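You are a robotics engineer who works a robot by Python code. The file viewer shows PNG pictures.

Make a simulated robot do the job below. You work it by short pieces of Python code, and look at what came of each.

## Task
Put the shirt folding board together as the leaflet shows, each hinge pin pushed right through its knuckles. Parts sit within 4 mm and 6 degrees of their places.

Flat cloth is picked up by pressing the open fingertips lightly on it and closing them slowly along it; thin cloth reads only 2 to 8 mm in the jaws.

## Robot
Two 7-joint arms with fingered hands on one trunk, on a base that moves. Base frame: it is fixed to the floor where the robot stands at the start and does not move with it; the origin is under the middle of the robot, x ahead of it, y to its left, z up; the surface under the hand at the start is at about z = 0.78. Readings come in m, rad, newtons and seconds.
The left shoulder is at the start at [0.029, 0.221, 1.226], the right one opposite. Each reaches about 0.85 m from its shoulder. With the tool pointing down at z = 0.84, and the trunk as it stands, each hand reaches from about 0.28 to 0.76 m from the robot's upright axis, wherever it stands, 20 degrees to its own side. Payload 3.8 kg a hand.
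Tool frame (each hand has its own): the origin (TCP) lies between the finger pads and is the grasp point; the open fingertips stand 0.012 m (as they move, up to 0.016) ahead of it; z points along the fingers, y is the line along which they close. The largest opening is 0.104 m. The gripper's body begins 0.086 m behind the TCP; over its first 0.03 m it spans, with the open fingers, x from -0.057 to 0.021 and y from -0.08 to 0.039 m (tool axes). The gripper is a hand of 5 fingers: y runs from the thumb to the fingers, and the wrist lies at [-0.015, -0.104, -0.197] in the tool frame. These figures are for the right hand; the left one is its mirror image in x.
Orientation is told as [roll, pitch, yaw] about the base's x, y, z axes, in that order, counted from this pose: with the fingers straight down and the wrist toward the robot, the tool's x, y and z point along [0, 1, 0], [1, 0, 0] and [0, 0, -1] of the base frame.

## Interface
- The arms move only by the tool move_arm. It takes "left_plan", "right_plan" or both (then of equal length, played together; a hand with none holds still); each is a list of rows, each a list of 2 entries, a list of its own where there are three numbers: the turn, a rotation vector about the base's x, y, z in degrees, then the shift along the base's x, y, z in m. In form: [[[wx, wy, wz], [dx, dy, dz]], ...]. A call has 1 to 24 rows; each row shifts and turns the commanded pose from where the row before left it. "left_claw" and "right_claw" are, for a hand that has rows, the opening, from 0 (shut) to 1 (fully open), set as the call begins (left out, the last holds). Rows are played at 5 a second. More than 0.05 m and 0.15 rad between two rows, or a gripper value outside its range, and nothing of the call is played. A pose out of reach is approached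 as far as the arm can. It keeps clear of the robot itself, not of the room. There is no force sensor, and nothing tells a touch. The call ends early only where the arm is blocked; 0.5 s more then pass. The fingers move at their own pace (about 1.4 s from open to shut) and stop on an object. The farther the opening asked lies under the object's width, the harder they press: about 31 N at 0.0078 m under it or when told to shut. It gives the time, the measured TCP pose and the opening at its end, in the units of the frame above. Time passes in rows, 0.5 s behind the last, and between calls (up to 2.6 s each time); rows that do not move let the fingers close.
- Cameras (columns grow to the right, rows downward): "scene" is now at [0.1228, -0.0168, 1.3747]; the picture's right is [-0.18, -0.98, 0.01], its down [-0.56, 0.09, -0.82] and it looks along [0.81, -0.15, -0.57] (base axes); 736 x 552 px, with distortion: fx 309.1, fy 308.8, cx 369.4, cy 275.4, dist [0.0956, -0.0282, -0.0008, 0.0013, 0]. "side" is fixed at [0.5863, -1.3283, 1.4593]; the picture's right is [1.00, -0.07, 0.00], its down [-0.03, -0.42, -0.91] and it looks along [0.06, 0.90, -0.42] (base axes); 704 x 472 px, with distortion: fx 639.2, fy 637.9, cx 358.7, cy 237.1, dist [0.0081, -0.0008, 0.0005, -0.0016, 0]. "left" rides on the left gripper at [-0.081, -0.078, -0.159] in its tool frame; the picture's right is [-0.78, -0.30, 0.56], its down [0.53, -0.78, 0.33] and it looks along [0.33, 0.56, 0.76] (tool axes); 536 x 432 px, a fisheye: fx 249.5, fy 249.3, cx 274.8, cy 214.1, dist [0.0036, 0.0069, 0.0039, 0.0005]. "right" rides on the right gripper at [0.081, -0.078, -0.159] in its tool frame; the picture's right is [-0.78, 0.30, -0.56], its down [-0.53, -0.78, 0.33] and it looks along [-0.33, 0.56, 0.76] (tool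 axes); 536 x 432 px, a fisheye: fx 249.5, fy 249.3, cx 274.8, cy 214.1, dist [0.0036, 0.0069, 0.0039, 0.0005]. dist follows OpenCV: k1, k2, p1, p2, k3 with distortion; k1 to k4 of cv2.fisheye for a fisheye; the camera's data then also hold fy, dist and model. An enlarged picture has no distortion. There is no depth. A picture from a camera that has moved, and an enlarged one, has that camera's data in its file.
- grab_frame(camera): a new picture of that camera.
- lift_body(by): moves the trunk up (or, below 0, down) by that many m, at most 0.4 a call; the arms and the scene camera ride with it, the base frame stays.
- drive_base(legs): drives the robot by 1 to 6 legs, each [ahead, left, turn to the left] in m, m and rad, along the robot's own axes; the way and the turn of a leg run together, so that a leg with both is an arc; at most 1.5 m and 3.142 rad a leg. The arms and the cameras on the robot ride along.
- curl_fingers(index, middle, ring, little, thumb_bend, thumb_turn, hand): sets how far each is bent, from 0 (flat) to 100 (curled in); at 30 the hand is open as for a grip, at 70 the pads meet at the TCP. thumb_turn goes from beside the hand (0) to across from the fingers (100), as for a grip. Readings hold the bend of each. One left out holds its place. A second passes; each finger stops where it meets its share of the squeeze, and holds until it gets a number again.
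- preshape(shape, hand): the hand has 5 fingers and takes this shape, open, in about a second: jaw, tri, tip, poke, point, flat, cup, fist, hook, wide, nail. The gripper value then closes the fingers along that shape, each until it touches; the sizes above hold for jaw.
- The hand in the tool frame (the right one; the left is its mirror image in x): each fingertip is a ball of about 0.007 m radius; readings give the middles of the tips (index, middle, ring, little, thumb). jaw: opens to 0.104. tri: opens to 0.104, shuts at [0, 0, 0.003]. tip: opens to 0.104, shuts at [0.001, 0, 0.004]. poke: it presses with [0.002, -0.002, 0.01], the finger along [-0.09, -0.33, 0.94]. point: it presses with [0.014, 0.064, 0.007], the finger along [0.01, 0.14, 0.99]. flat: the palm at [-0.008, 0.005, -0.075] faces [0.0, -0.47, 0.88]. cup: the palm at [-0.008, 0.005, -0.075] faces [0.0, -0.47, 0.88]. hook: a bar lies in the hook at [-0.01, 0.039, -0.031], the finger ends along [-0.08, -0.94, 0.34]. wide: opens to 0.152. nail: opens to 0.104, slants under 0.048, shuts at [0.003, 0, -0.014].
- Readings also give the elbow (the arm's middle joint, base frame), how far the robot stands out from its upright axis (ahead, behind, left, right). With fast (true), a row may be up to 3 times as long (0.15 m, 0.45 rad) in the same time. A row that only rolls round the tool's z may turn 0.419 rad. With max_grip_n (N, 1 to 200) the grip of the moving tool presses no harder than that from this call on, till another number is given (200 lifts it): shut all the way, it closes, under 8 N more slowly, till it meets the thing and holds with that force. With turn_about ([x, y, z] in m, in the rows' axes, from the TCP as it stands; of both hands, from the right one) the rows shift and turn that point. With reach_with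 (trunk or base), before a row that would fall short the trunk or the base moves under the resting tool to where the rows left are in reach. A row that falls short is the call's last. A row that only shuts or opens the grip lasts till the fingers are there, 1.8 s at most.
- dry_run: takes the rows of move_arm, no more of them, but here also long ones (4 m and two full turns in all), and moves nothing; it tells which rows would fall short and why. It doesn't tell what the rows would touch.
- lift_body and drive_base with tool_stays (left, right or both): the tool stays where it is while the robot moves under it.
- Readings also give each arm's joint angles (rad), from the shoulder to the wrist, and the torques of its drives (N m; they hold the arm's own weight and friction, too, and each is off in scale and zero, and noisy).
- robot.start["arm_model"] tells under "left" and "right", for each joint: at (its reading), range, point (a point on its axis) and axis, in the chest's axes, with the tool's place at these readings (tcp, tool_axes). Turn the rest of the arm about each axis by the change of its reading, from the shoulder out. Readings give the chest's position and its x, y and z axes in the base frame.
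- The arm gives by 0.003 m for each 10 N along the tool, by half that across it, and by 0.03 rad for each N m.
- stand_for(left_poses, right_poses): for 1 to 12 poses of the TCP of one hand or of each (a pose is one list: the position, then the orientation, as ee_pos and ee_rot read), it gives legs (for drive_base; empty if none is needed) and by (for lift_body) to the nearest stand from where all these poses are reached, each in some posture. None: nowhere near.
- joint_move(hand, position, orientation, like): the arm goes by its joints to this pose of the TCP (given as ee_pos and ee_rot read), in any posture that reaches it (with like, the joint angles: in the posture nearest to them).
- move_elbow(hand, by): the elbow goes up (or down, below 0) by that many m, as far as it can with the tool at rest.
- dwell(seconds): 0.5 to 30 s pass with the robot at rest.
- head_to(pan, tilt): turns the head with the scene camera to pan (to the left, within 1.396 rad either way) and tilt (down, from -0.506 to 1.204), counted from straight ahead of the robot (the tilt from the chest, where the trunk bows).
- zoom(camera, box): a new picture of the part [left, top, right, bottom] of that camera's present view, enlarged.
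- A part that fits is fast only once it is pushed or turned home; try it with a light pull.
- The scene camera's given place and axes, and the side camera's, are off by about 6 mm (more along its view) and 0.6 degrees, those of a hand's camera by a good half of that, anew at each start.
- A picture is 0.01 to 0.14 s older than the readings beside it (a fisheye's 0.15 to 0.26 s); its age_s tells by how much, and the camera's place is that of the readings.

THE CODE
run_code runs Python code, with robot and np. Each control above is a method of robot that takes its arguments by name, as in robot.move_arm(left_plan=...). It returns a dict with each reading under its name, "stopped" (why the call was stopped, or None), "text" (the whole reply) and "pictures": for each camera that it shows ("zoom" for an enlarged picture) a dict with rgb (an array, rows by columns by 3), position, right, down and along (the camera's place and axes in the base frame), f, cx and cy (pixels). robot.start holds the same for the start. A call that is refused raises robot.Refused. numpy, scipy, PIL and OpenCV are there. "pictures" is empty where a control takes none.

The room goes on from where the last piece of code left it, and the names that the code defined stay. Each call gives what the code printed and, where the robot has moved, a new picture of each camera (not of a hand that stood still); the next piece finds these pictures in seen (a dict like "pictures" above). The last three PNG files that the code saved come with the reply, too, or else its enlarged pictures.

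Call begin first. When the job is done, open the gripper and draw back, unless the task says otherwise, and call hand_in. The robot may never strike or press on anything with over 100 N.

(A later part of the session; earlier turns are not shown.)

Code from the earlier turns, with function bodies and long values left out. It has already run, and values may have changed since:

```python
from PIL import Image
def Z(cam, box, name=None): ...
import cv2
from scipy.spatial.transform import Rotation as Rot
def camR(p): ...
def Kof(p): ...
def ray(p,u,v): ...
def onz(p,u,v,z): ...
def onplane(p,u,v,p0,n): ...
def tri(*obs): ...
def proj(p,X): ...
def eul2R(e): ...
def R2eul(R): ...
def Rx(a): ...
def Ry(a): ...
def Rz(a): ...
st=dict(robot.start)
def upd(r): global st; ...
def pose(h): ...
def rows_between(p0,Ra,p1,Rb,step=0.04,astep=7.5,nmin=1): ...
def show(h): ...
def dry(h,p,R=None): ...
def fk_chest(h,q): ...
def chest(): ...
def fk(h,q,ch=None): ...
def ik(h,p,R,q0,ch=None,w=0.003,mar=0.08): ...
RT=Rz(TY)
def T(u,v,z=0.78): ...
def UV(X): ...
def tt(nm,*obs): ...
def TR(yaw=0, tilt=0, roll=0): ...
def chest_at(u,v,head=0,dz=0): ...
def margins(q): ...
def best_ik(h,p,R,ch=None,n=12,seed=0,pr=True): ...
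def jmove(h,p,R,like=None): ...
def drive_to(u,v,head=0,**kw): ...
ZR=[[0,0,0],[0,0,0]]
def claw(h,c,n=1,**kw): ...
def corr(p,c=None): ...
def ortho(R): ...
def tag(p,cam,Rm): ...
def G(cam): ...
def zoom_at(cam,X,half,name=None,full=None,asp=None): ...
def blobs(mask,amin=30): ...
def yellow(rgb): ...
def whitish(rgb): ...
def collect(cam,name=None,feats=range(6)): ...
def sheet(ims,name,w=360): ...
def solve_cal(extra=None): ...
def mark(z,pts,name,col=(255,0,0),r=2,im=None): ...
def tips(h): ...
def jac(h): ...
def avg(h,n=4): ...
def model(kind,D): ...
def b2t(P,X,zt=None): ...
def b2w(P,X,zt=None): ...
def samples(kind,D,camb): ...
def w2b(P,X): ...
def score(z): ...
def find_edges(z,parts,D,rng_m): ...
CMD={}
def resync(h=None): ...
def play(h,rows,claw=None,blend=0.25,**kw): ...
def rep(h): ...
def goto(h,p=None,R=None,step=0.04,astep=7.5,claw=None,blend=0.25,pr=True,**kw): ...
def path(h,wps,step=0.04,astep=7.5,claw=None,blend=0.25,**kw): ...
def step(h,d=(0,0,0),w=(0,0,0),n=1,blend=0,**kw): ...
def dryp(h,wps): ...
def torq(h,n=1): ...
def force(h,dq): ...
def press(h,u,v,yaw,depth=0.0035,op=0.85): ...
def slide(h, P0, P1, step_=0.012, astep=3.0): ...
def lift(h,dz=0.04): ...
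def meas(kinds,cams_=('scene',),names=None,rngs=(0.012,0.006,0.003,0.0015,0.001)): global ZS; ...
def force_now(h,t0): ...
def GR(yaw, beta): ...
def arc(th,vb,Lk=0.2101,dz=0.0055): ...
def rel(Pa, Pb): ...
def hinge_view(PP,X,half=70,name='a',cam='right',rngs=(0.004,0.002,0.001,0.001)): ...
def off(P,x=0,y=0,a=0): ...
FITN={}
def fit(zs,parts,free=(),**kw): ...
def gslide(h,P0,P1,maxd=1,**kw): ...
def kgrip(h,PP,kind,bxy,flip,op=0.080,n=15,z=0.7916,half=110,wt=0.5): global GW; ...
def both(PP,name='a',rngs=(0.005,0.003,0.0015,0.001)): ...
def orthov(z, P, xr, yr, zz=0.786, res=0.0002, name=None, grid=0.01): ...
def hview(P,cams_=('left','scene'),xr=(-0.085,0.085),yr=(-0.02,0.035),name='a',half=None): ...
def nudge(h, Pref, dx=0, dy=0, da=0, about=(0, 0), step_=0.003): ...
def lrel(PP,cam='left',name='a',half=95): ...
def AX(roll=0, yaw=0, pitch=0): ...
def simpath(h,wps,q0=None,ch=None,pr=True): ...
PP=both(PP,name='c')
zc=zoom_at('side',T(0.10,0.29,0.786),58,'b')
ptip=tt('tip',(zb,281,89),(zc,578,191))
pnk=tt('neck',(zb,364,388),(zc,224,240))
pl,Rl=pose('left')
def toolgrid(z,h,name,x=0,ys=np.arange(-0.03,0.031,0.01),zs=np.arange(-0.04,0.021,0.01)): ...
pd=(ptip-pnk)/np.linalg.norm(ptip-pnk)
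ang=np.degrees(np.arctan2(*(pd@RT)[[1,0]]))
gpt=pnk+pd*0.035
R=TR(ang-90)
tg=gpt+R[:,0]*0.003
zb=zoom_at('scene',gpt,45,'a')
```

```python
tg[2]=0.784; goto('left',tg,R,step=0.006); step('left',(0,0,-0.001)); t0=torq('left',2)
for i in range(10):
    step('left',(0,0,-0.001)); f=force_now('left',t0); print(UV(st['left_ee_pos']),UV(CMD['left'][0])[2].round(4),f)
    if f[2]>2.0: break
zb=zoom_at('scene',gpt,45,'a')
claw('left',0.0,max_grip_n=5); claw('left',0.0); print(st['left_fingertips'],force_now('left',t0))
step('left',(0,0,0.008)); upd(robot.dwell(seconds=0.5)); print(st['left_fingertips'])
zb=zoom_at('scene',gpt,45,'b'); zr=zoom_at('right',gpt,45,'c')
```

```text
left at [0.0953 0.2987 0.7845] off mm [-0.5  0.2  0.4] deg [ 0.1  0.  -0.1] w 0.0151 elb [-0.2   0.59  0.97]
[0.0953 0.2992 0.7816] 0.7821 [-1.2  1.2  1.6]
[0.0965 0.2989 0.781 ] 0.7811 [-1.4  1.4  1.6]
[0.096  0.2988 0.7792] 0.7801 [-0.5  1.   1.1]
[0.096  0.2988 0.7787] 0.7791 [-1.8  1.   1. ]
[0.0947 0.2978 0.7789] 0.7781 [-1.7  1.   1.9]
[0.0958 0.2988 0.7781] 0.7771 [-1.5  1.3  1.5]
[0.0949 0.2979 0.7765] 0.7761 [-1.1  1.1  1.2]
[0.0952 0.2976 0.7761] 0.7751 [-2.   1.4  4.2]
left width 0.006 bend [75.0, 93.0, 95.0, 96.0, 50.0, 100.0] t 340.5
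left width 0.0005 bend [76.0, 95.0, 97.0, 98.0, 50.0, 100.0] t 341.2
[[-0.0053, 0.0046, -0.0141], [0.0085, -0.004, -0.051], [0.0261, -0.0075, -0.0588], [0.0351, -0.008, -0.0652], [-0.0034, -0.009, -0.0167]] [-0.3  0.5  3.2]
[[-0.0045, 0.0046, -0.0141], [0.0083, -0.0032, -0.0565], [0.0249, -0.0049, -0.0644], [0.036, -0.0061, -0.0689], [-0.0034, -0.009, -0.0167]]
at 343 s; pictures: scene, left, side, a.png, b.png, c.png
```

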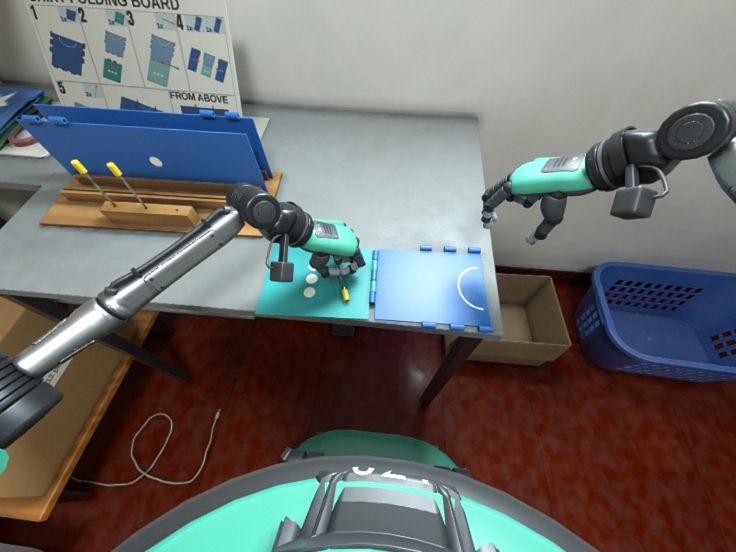

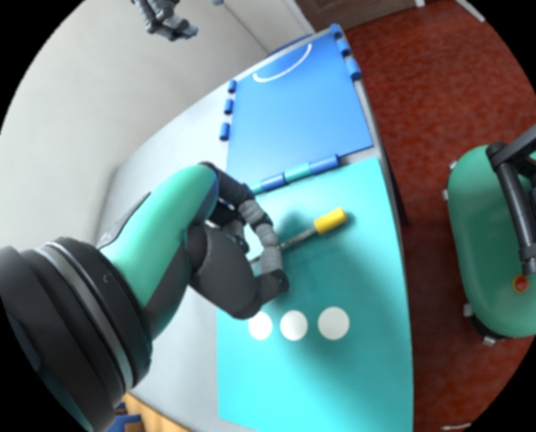

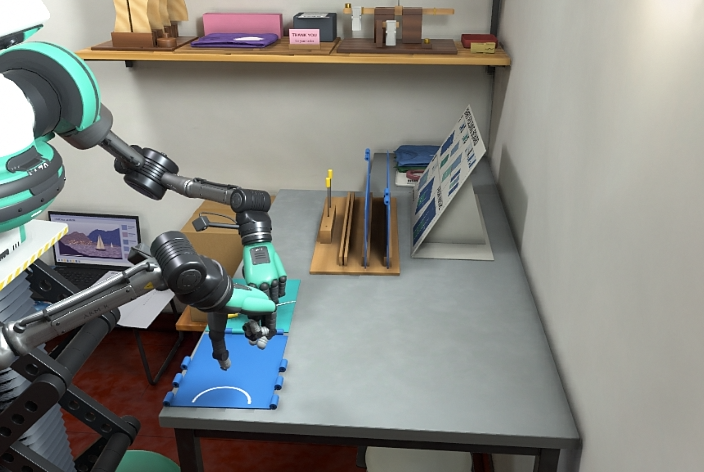

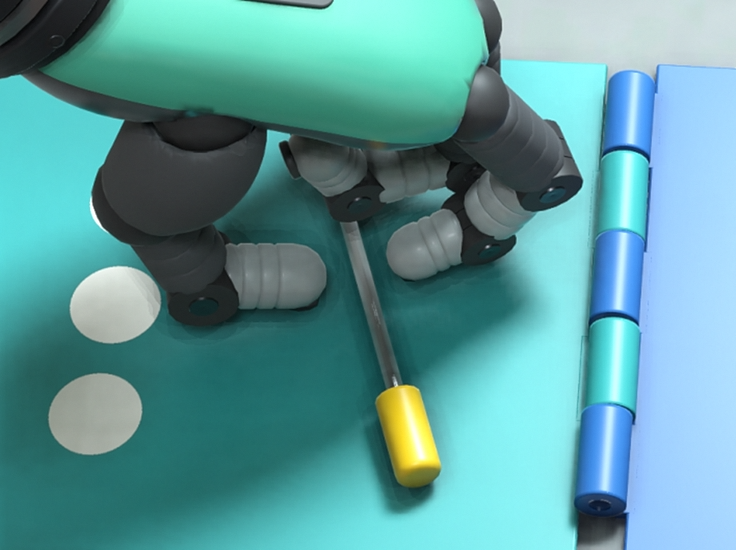

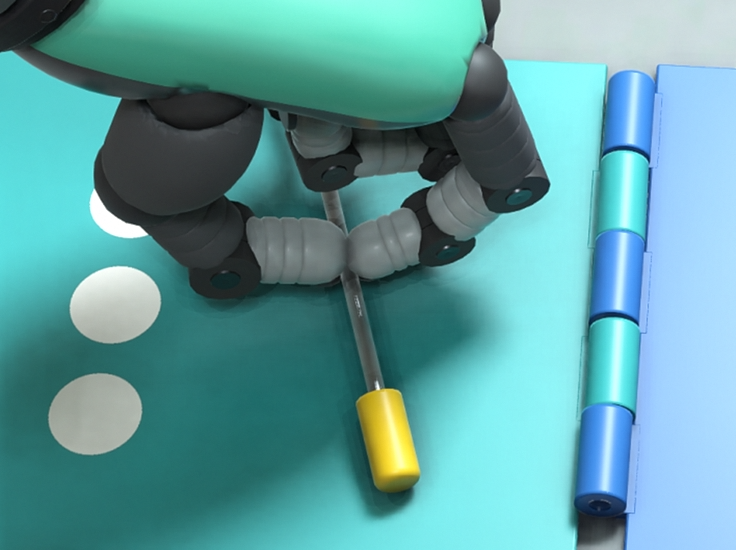

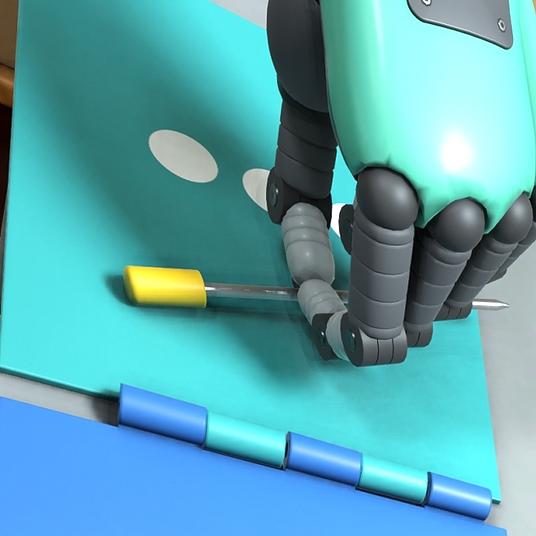

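```python
def headpos(zs):
    obs=[]
    for z in zs:
        b=max(blobs(yellow(z['rgb']),100),key=lambda b:b[2]); obs.append((z,b[0],b[1]))
    return tri(*obs)
print(headpos([zb,zr]),UV(headpos([zb,zr])[0]))
step('left',(0,0,0.008)); ims=[]
for i in range(3):
    upd(robot.dwell(seconds=[0.5,3,6][i])); zb=zoom_at('scene',gpt,45); zr=zoom_at('right',gpt,45); X,e=headpos([zb,zr]); print(st['t'],UV(X),e,UV(pose('left')[0]),st['left_gripper_width']); ims.append(zr['rgb'])
Image.fromarray(np.hstack([ims[0],ims[2]])).save('a.png'); Image.fromarray(zb['rgb']).save('b.png')
```

```text
(array([ 0.4187, -0.2503,  0.7878]), [0.0005, 0.0005]) [0.0478 0.2848 0.7878]
344.0 [0.0484 0.2842 0.7937] [0.0005, 0.0005] [0.096  0.2986 0.7928] 0.0
347.0 [0.0468 0.2864 0.7952] [0.0006, 0.0006] [0.096  0.2985 0.7928] 0.0
353.0 [0.0468 0.2862 0.7953] [0.0005, 0.0005] [0.096  0.2985 0.7928] 0.0
at 353 s; pictures: scene, left, side, a.png, b.png
```

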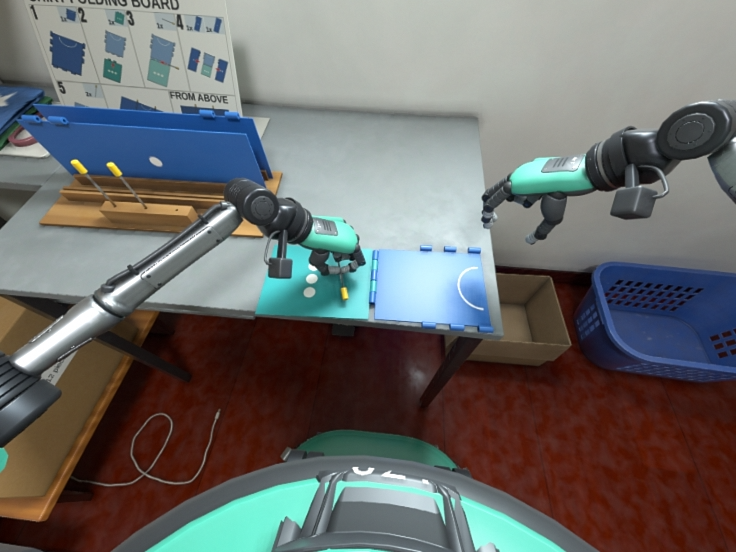

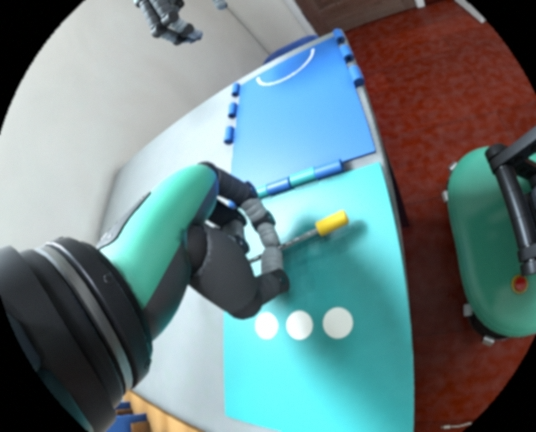

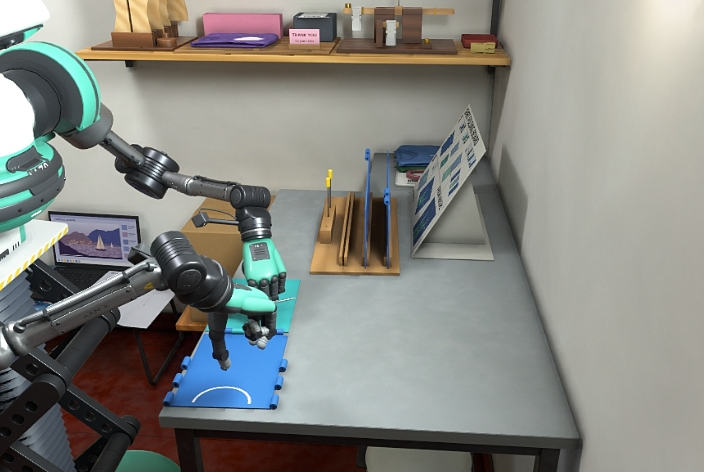

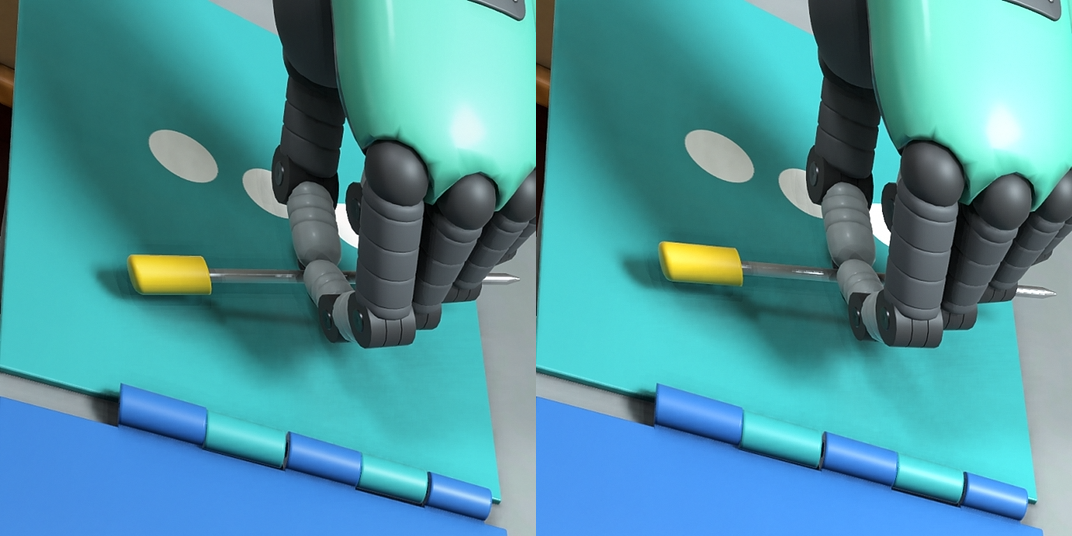

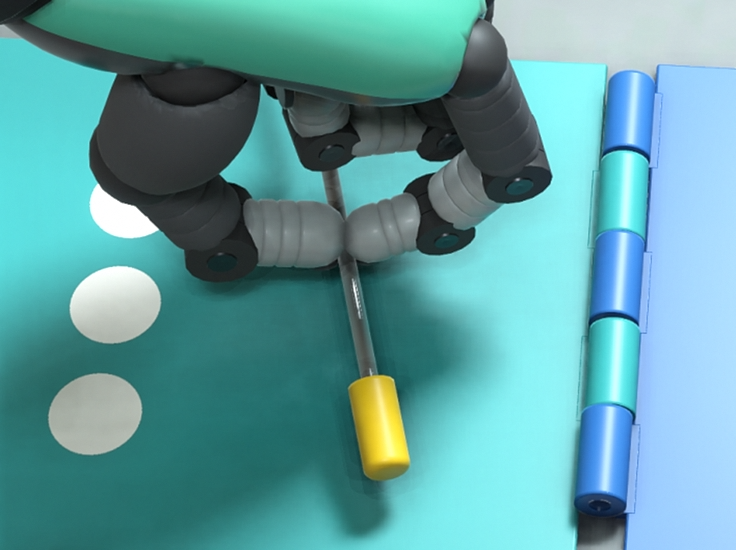

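```python
zs_=zoom_at('side',gpt,58,'c')
p,R=CMD['left']; p=p.copy(); p[2]=0.7768; goto('left',p,R,step=0.004,blend=0); print(force_now('left',t0))
claw('left',0.016/0.104); upd(robot.dwell(seconds=0.5)); zb=zoom_at('scene',gpt,45,'a')
lift('left',0.05); goto('left',T(0.02,0.36,0.90),TR(-30))
upd(robot.preshape(shape='tip',hand='left')); upd(robot.preshape(shape='tip',hand='right'))
claw('left',0.6); claw('right',0.6); upd(robot.dwell(seconds=0.5)); print(st['left_fingertips'],st['right_fingertips'])
PP=both(PP,name='b')
```

```text
left at [0.0953 0.2977 0.777 ] off mm [-0.5 -0.8  0.2] deg [ 0.1 -0.1  0. ] w 0.0 elb [-0.2   0.59  0.97]
[0.7 0.4 3. ]
left width 0.0164 bend [73.0, 93.0, 97.0, 97.0, 50.0, 100.0] t 356.0
left at [0.0198 0.3599 0.8996] off mm [-0.2 -0.  -0.3] deg [-0.4 -0.4  0.1] w 0.016 elb [-0.28  0.66  1.01]
left width 0.0625 bend [47.0, 93.0, 95.0, 96.0, 44.0, 100.0] t 363.1
right width 0.058 bend [48.0, 93.0, 95.0, 96.0, 46.0, 100.0] t 364.5
[[0.0004, 0.0377, 0.0051], [0.0089, -0.0037, -0.0471], [0.0242, -0.0064, -0.0546], [0.0364, -0.0088, -0.0619], [0.0003, -0.0391, 0.0033]] [[0.0003, 0.0376, 0.0038], [-0.0096, -0.0044, -0.0462], [-0.025, -0.007, -0.0548], [-0.0361, -0.0081, -0.0612], [0.0, -0.0398, 0.0028]]
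{'C': [0.0874, 0.2369, -88.2568], 'F': [0.0861, 0.2358, -87.3845]} {} n [[254, 104]] med 0.18
  rel F [1.25 1.09 0.87]
at 365 s; pictures: scene, right, left, side, c.png, a.png, b.png
```

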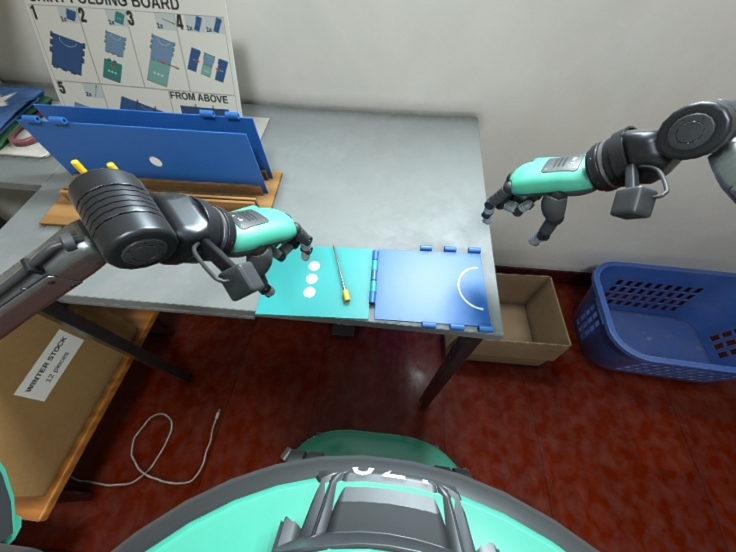

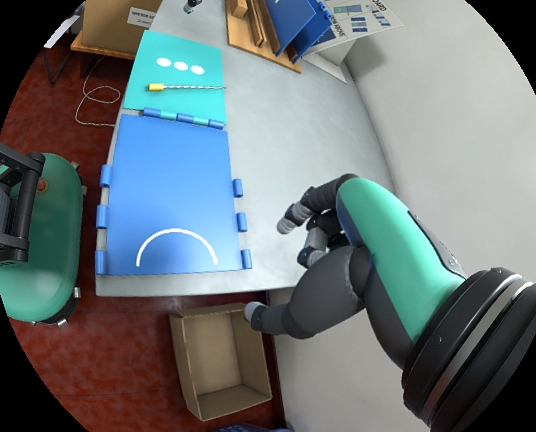

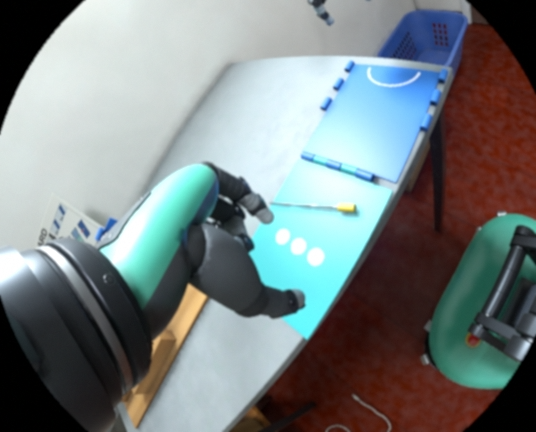

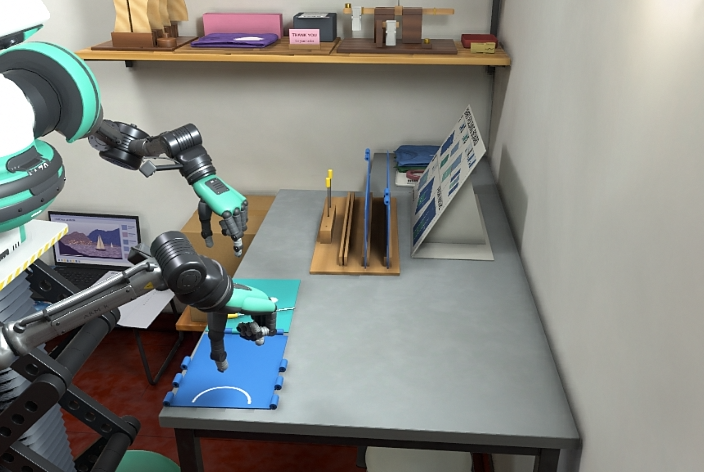

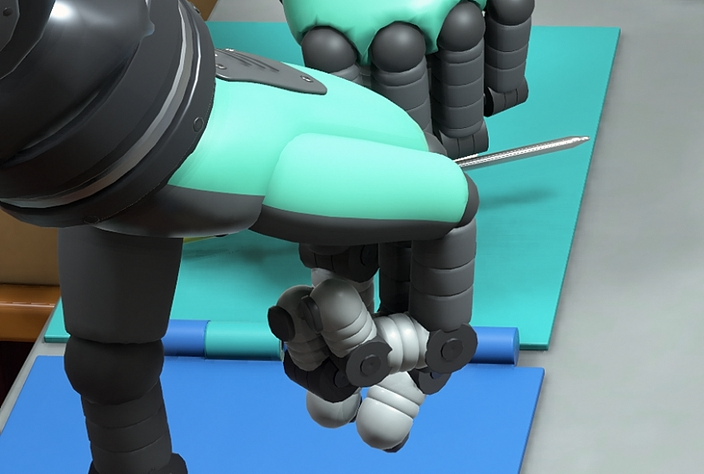

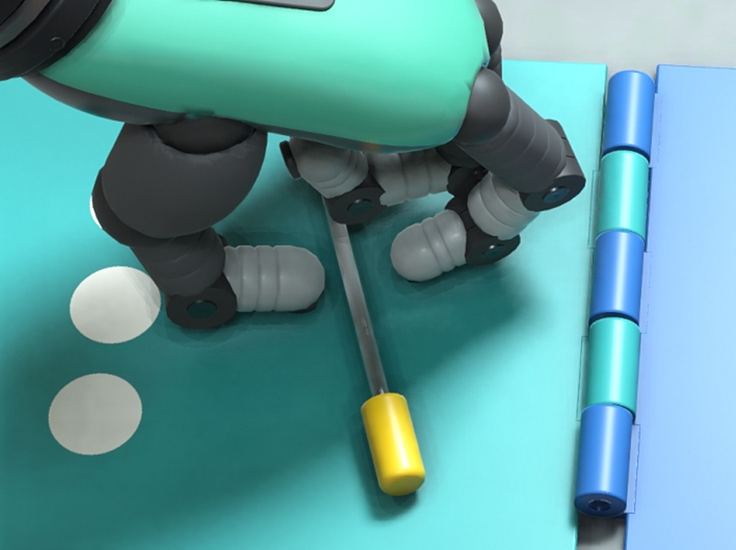

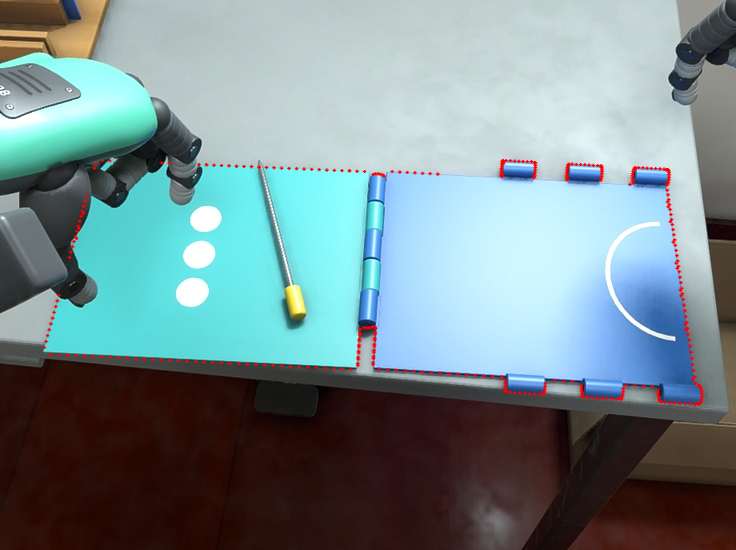

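```python
def play2(rl,rr,blend=0,**kw):
    n=max(len(rl),len(rr)); rl=rl+[ZR]*(n-len(rl)); rr=rr+[ZR]*(n-len(rr))
    for i in range(0,n,24):
        r=upd(robot.move_arm(left_plan=rl[i:i+24],right_plan=rr[i:i+24],**kw))
        for h,rows in(('left',rl),('right',rr)):
            p,R=CMD[h]
            for w,d in rows[i:i+24]: p=p+np.array(d); R=Rot.from_rotvec(w,degrees=True).as_matrix()@R
            CMD[h]=(p,R)
        bad=[l for l in r['text'].split('\n') if 'out of reach' in l or 'blocked' in l or 'short' in l]
        if r.get('stopped') or bad: print('!!',bad); resync(); raise RuntimeError('move ended short')
    return r
def step2(d,n=1):
    row=[[0,0,0],list(map(float,RT@np.array(d,float)/n))]; return play2([row]*n,[row]*n)
Pc=PP['C']; a=Pc[2]
gr=b2t(Pc,[0.0789+0.0052+0.008,0.120,0])[0]; gl=b2t(Pc,[0.0789+0.0052+0.008+0.001,-0.112,0])[0]; print(gr,gl)
goto('right',T(gr[0],gr[1],0.85),TR(a+180),claw=0.094/0.104); goto('left',T(gl[0],gl[1],0.85),TR(a),claw=0.094/0.104)
goto('right',T(gr[0],gr[1],0.805),step=0.02); goto('left',T(gl[0],gl[1],0.805),step=0.02); upd(robot.dwell(seconds=0.5))
print(UV(tips('right')[[0,4]]),UV(tips('left')[[0,4]]))
zb=zoom_at('scene',T(0.02,0.23,0.79),150,'a')
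```

```text
[-0.001   0.1142  0.78  ] [-0.0091  0.346   0.78  ]
right at [0.0007 0.1134 0.8509] off mm [ 1.3 -0.5  0.7] deg [-0.1 -0.   0.1] w 0.0931 elb [-0.21 -0.23  1.  ]
left at [-0.009   0.3469  0.8501] off mm [0.1 0.7 0.1] deg [-0.   0.2 -0.4] w 0.0947 elb [-0.25  0.66  1.02]
right at [-0.0022  0.116   0.8059] off mm [-0.8  1.4  0.7] deg [0.  0.1 0. ] w 0.0931 elb [-0.22 -0.22  0.99]
left at [-0.008   0.3472  0.8051] off mm [0.8 0.9 0.1] deg [-0.   0.1 -0. ] w 0.0947 elb [-0.26  0.65  1.01]
[[-0.0036  0.1691  0.802 ]
 [-0.0002  0.061   0.803 ]] [[-0.0062  0.2949  0.8015]
 [-0.01    0.402   0.802 ]]
at 371 s; pictures: scene, right, left, side, a.png
```

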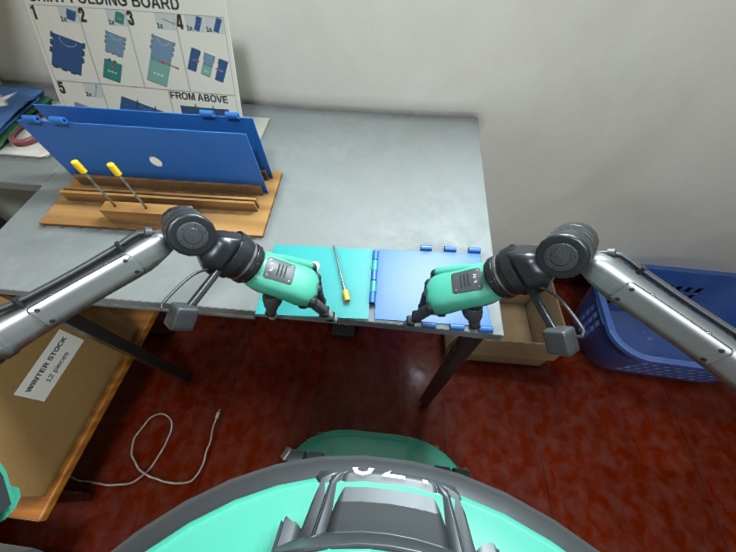

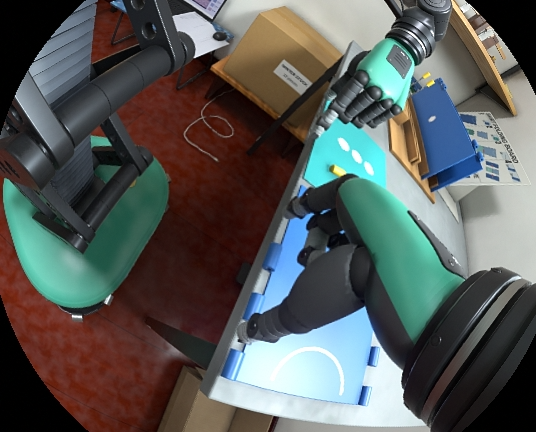

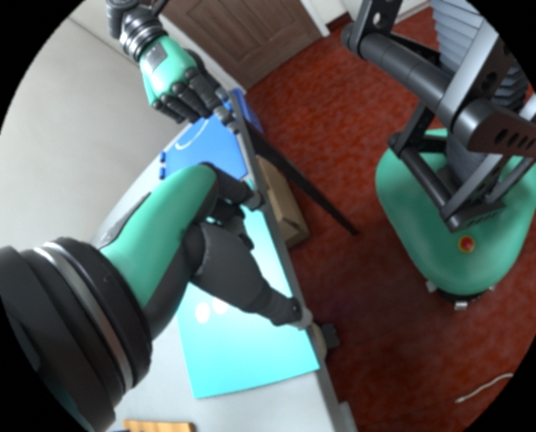

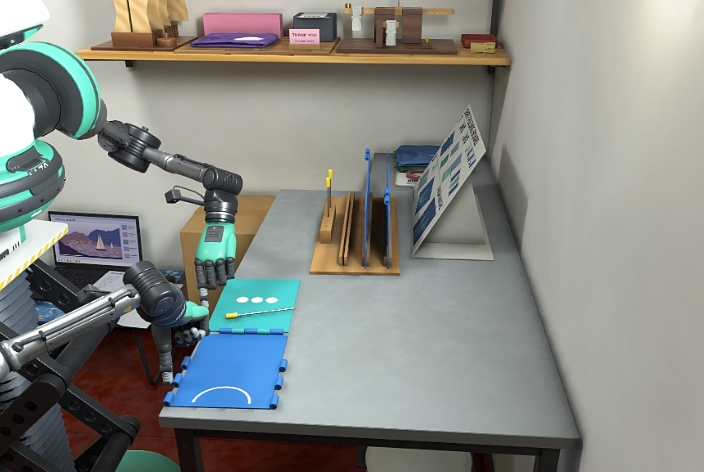

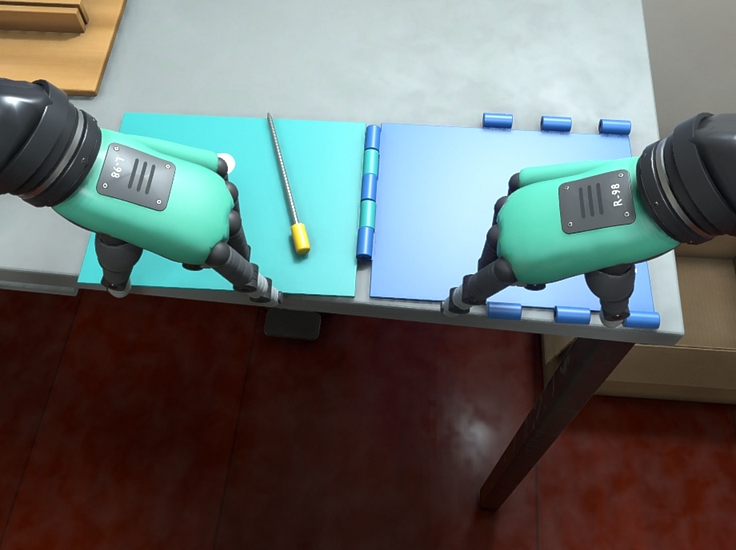

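```python
goto('right',T(gr[0],gr[1],0.7918),step=0.005,blend=0); goto('left',T(gl[0],gl[1],0.7912),step=0.005,blend=0)
tr0=torq('right'); tl0=torq('left')
dirv=Rz(a+90)[:,0]
step2(dirv*0.016,n=6); print(force_now('right',tr0),force_now('left',tl0))
step2(dirv*0.012+[0,0,-0.0006],n=4); print(force_now('right',tr0),force_now('left',tl0)); rep('right'); rep('left')
PP=meas({k:off(P,x=-0.019) for k,P in PP.items()},names='a',rngs=(0.008,0.005,0.003,0.0015,0.001)); print(rel(PP['C'],PP['F']),FITN)
hview(PP['C'],('scene',),yr=(-0.02,0.02),name='b')
```

```text
right at [-0.0018  0.1141  0.7925] off mm [-0.7 -0.1  0.7] deg [0.  0.1 0. ] w 0.0931 elb [-0.22 -0.22  0.99]
left at [-0.0094  0.3454  0.7913] off mm [-0.3 -0.7  0.1] deg [-0.   0.1 -0. ] w 0.0947 elb [-0.26  0.65  1.  ]
[-0.6 -0.4  0.2] [ 0.3 -0.5 -0.6]
[-0.9 -0.4  0.1] [ 0.3 -0.6 -0.7]
right at [0.0272 0.1148 0.7928] off mm [ 0.3 -0.2  1.6] deg [ 0. -0.  0.] w 0.0925 elb [-0.2  -0.21  0.98]
left at [0.0182 0.3457 0.7917] off mm [-0.7 -1.2  1.1] deg [-0.   0.1 -0. ] w 0.0939 elb [-0.24  0.63  1.  ]
{'C': [0.1052, 0.2373, -87.6994], 'F': [0.1047, 0.2365, -88.3859]} {} n [[238, 97]] med 0.18
[ 0.56  0.77 -0.69] {'C': 238, 'F': 97}
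scene camera in board frame [0.331 0.014 0.512]
at 376 s; pictures: scene, right, left, side, a.png, b.png
```

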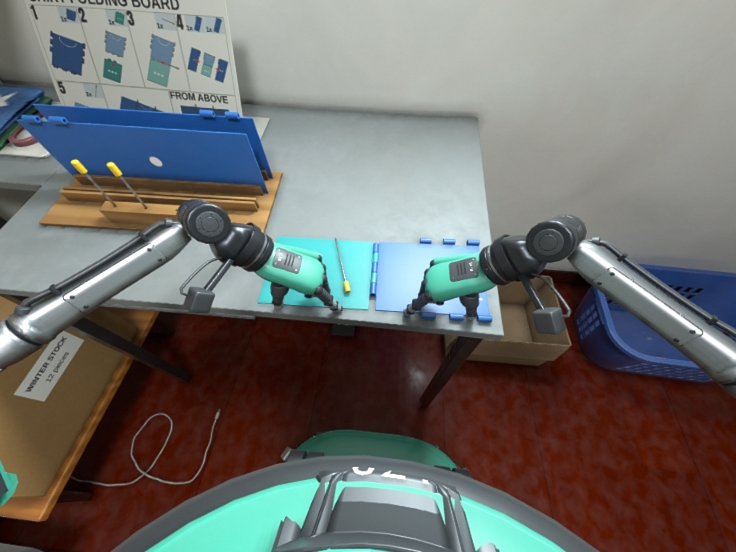

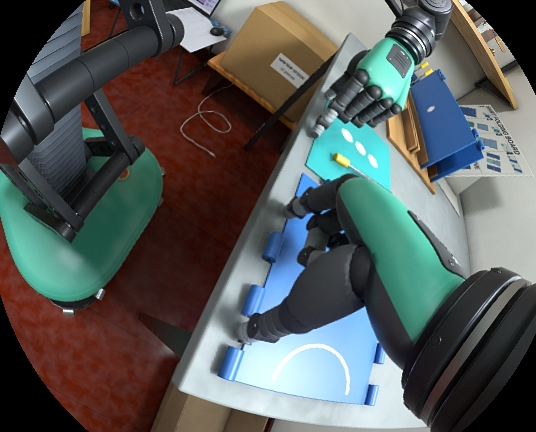

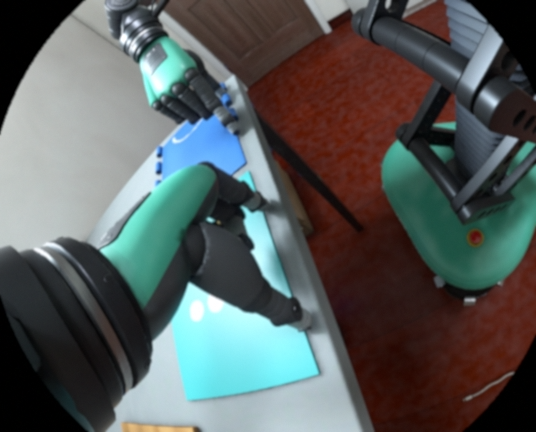

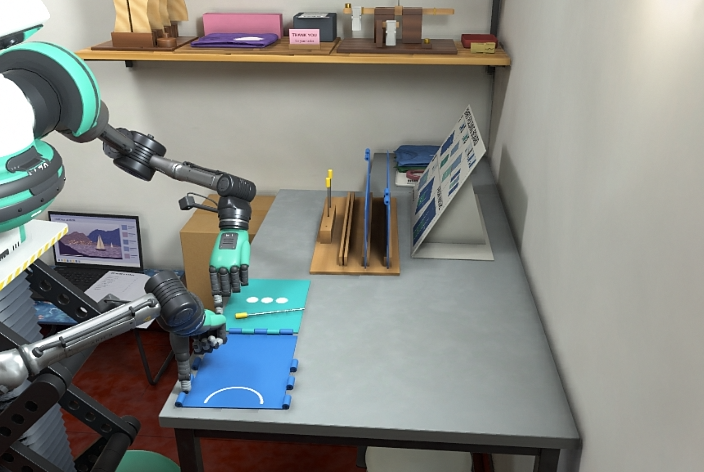

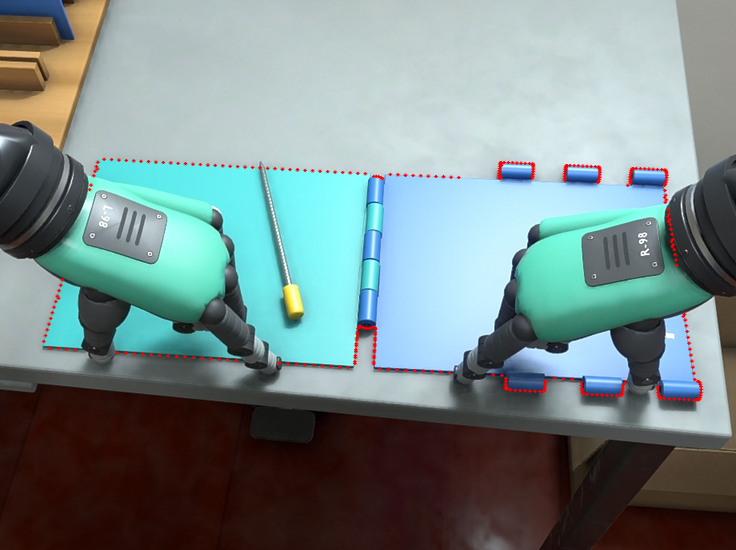

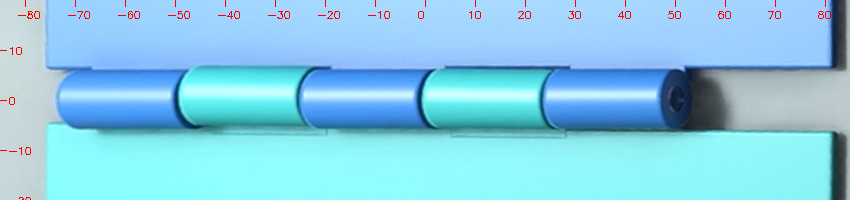

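```python
step('left',w=(0,0,0.4)); step2([0,0,-0.0005])
for i in range(2):
    step2(dirv*0.04,n=8); print(force_now('right',tr0),force_now('left',tl0)); rep('right'); rep('left')
    PP=meas({k:off(P,x=-0.04) for k,P in PP.items()},names='a',rngs=(0.008,0.005,0.003,0.0015,0.001)); print(rel(PP['C'],PP['F']),FITN)
    if FITN['C']<150 or abs(rel(PP['C'],PP['F'])).max()>3: break
hview(PP['C'],('scene',),yr=(-0.02,0.02),name='b')
```

```text
[-1.8 -0.8 -1. ] [-4.2  1.7  2.2]
right at [0.0676 0.1144 0.7911] off mm [ 0.6 -1.8  0.4] deg [-0.1 -0.   0. ] w 0.0918 elb [-0.18 -0.19  0.98]
left at [0.0591 0.3473 0.7927] off mm [ 0.2 -0.8  2.6] deg [0.2 0.1 0.1] w 0.0918 elb [-0.21  0.62  0.99]
{'C': [0.1475, 0.2385, -88.0278], 'F': [0.1472, 0.2378, -87.5109]} {} n [[251, 97]] med 0.16
[0.36 0.65 0.52] {'C': 250, 'F': 97}
[-3.6 -2.4 -1.7] [-5.7  2.2  2.5]
right at [0.1065 0.1162 0.793 ] off mm [-0.4 -1.3  2.3] deg [0.  0.1 0. ] w 0.0933 elb [-0.15 -0.17  0.98]
left at [0.0977 0.3474 0.7924] off mm [-1.1 -1.9  2.3] deg [0.3 0.1 0.1] w 0.0928 elb [-0.18  0.6   0.98]
{'C': [0.1863, 0.2382, -88.3437], 'F': [0.1868, 0.2388, -87.5963]} {} n [[240, 93]] med 0.14
[-0.54 -0.63  0.75] {'C': 242, 'F': 93}
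scene camera in board frame [0.412 0.017 0.512]
at 382 s; pictures: scene, right, left, side, a.png, b.png
```

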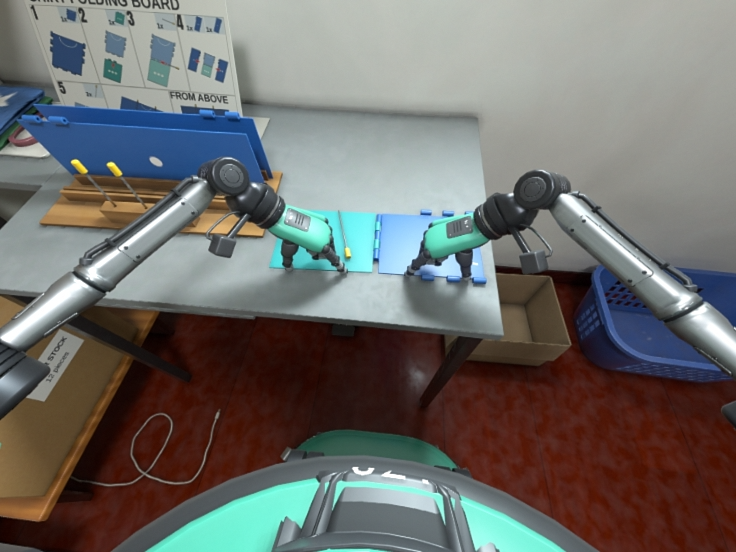

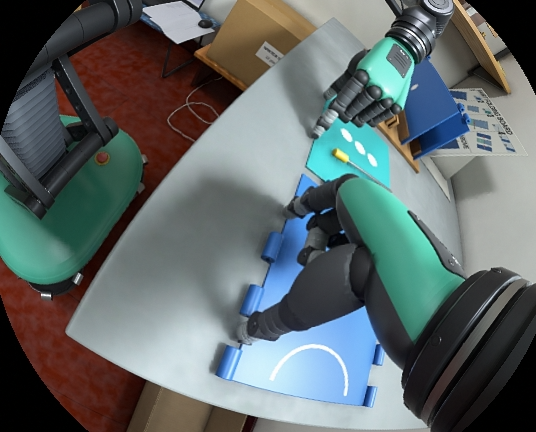

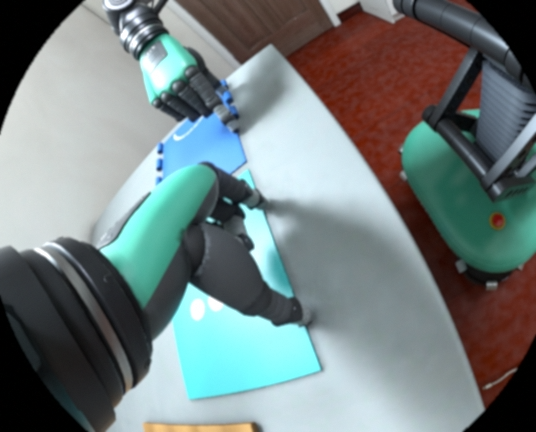

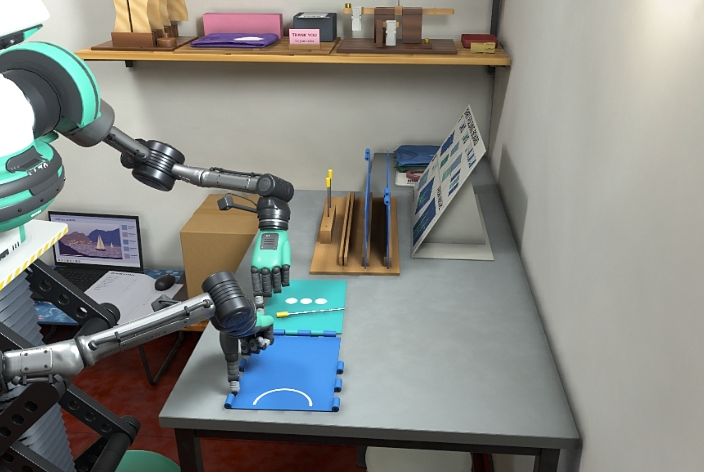

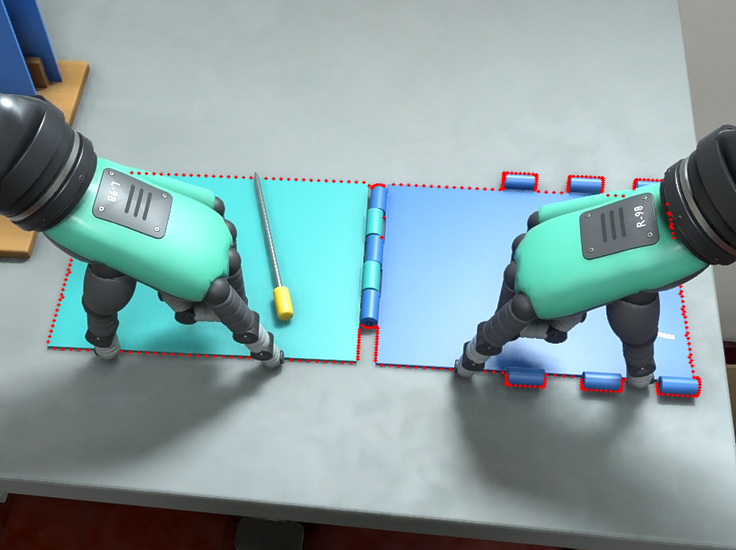

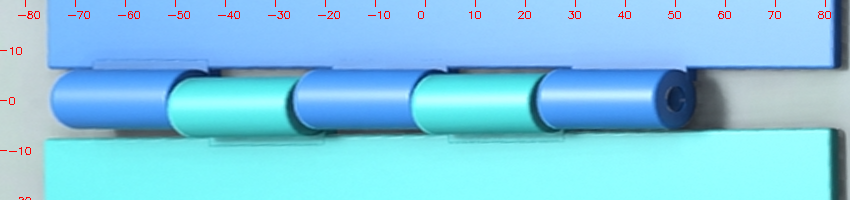

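```python
play2([[[0,0,-0.35],list(map(float,RT@dirv*0.0015))]]*2,[[[0,0,0],list(map(float,RT@dirv*0.0015))]]*2); upd(robot.dwell(seconds=0.5))
PP=meas({k:off(P,x=-0.003) for k,P in PP.items()},rngs=(0.004,0.003,0.0015,0.001)); print(rel(PP['C'],PP['F']),FITN)
hview(PP['C'],('scene',),yr=(-0.02,0.02),name='b')
```

```text
{'C': [0.1889, 0.2384, -88.3448], 'F': [0.189, 0.2378, -87.9641]} {} n [[235, 92]] med 0.16
[-0.07  0.67  0.38] {'C': 233, 'F': 92}
scene camera in board frame [0.414 0.017 0.512]
at 385 s; pictures: scene, right, side, b.png
```

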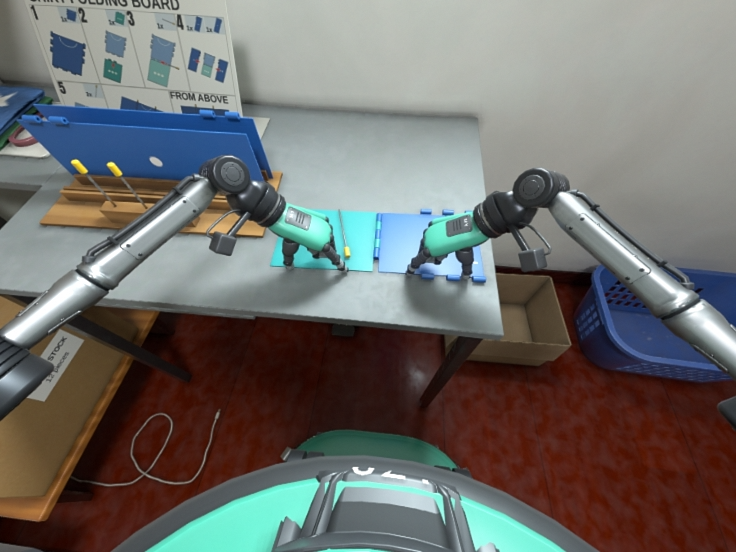

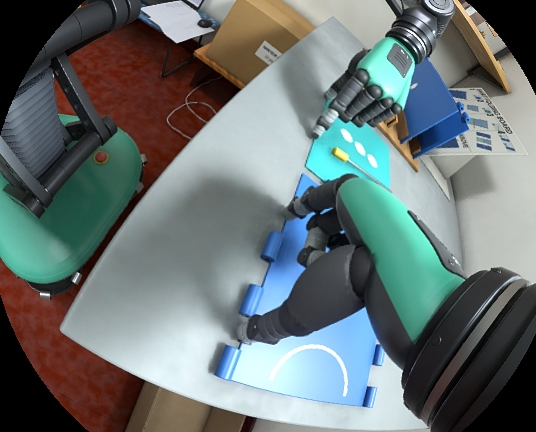

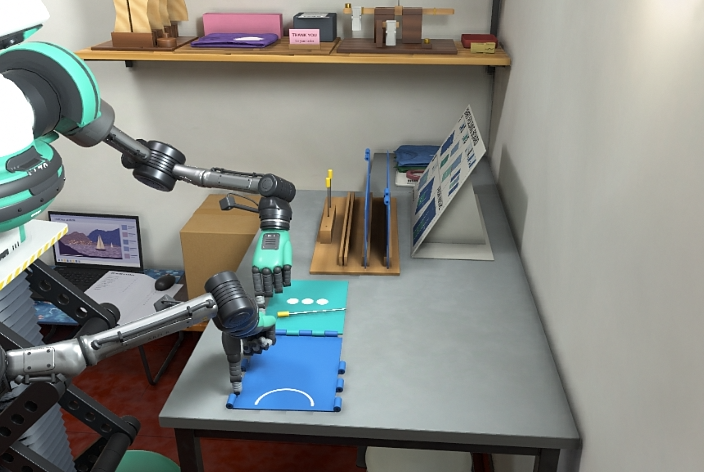

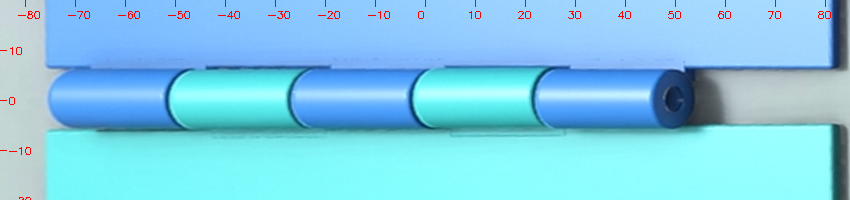

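```python
step2(-dirv*0.004+[0,0,0.001],n=2); step2([0,0,0.012],n=3); step2([0,0,0.04],n=2)
goto('left',T(0.08,0.42,0.90),TR(-70)); upd(robot.preshape(shape='nail',hand='left')); claw('left',0.015/0.104)
goto('right',T(0.24,0.07,0.90),TR(60)); upd(robot.dwell(seconds=0.5))
PP=meas(PP,rngs=(0.004,0.003,0.0015,0.001)); print(rel(PP['C'],PP['F']),FITN)
zb=zoom_at('scene',T(0.20,0.30,0.786),52,'a'); zr=zoom_at('right',T(0.20,0.30,0.786),60,'b')
X,e=headpos([zb,zr]); print(UV(X),e)
```

```text
left at [0.08   0.4182 0.9028] off mm [ 0.  -1.4  2.1] deg [ 0.1 -0.2  0.3] w 0.0922 elb [-0.23  0.66  1.04]
left width 0.0153 bend [73.0, 93.0, 95.0, 96.0, 50.0, 100.0] t 395.2
right at [0.2397 0.0693 0.8988] off mm [-0.2 -0.5 -0.9] deg [ 0.2 -0.2 -0.1] w 0.0935 elb [-0.1  -0.15  1.03]
{'C': [0.1898, 0.2387, -88.6562], 'F': [0.189, 0.2378, -87.9086]} {} n [[271, 112]] med 0.11
[0.8  0.94 0.75] {'C': 271, 'F': 111}
[0.1422 0.3    0.7888] [0.0014, 0.0014]
at 397 s; pictures: scene, right, left, side, a.png, b.png
```

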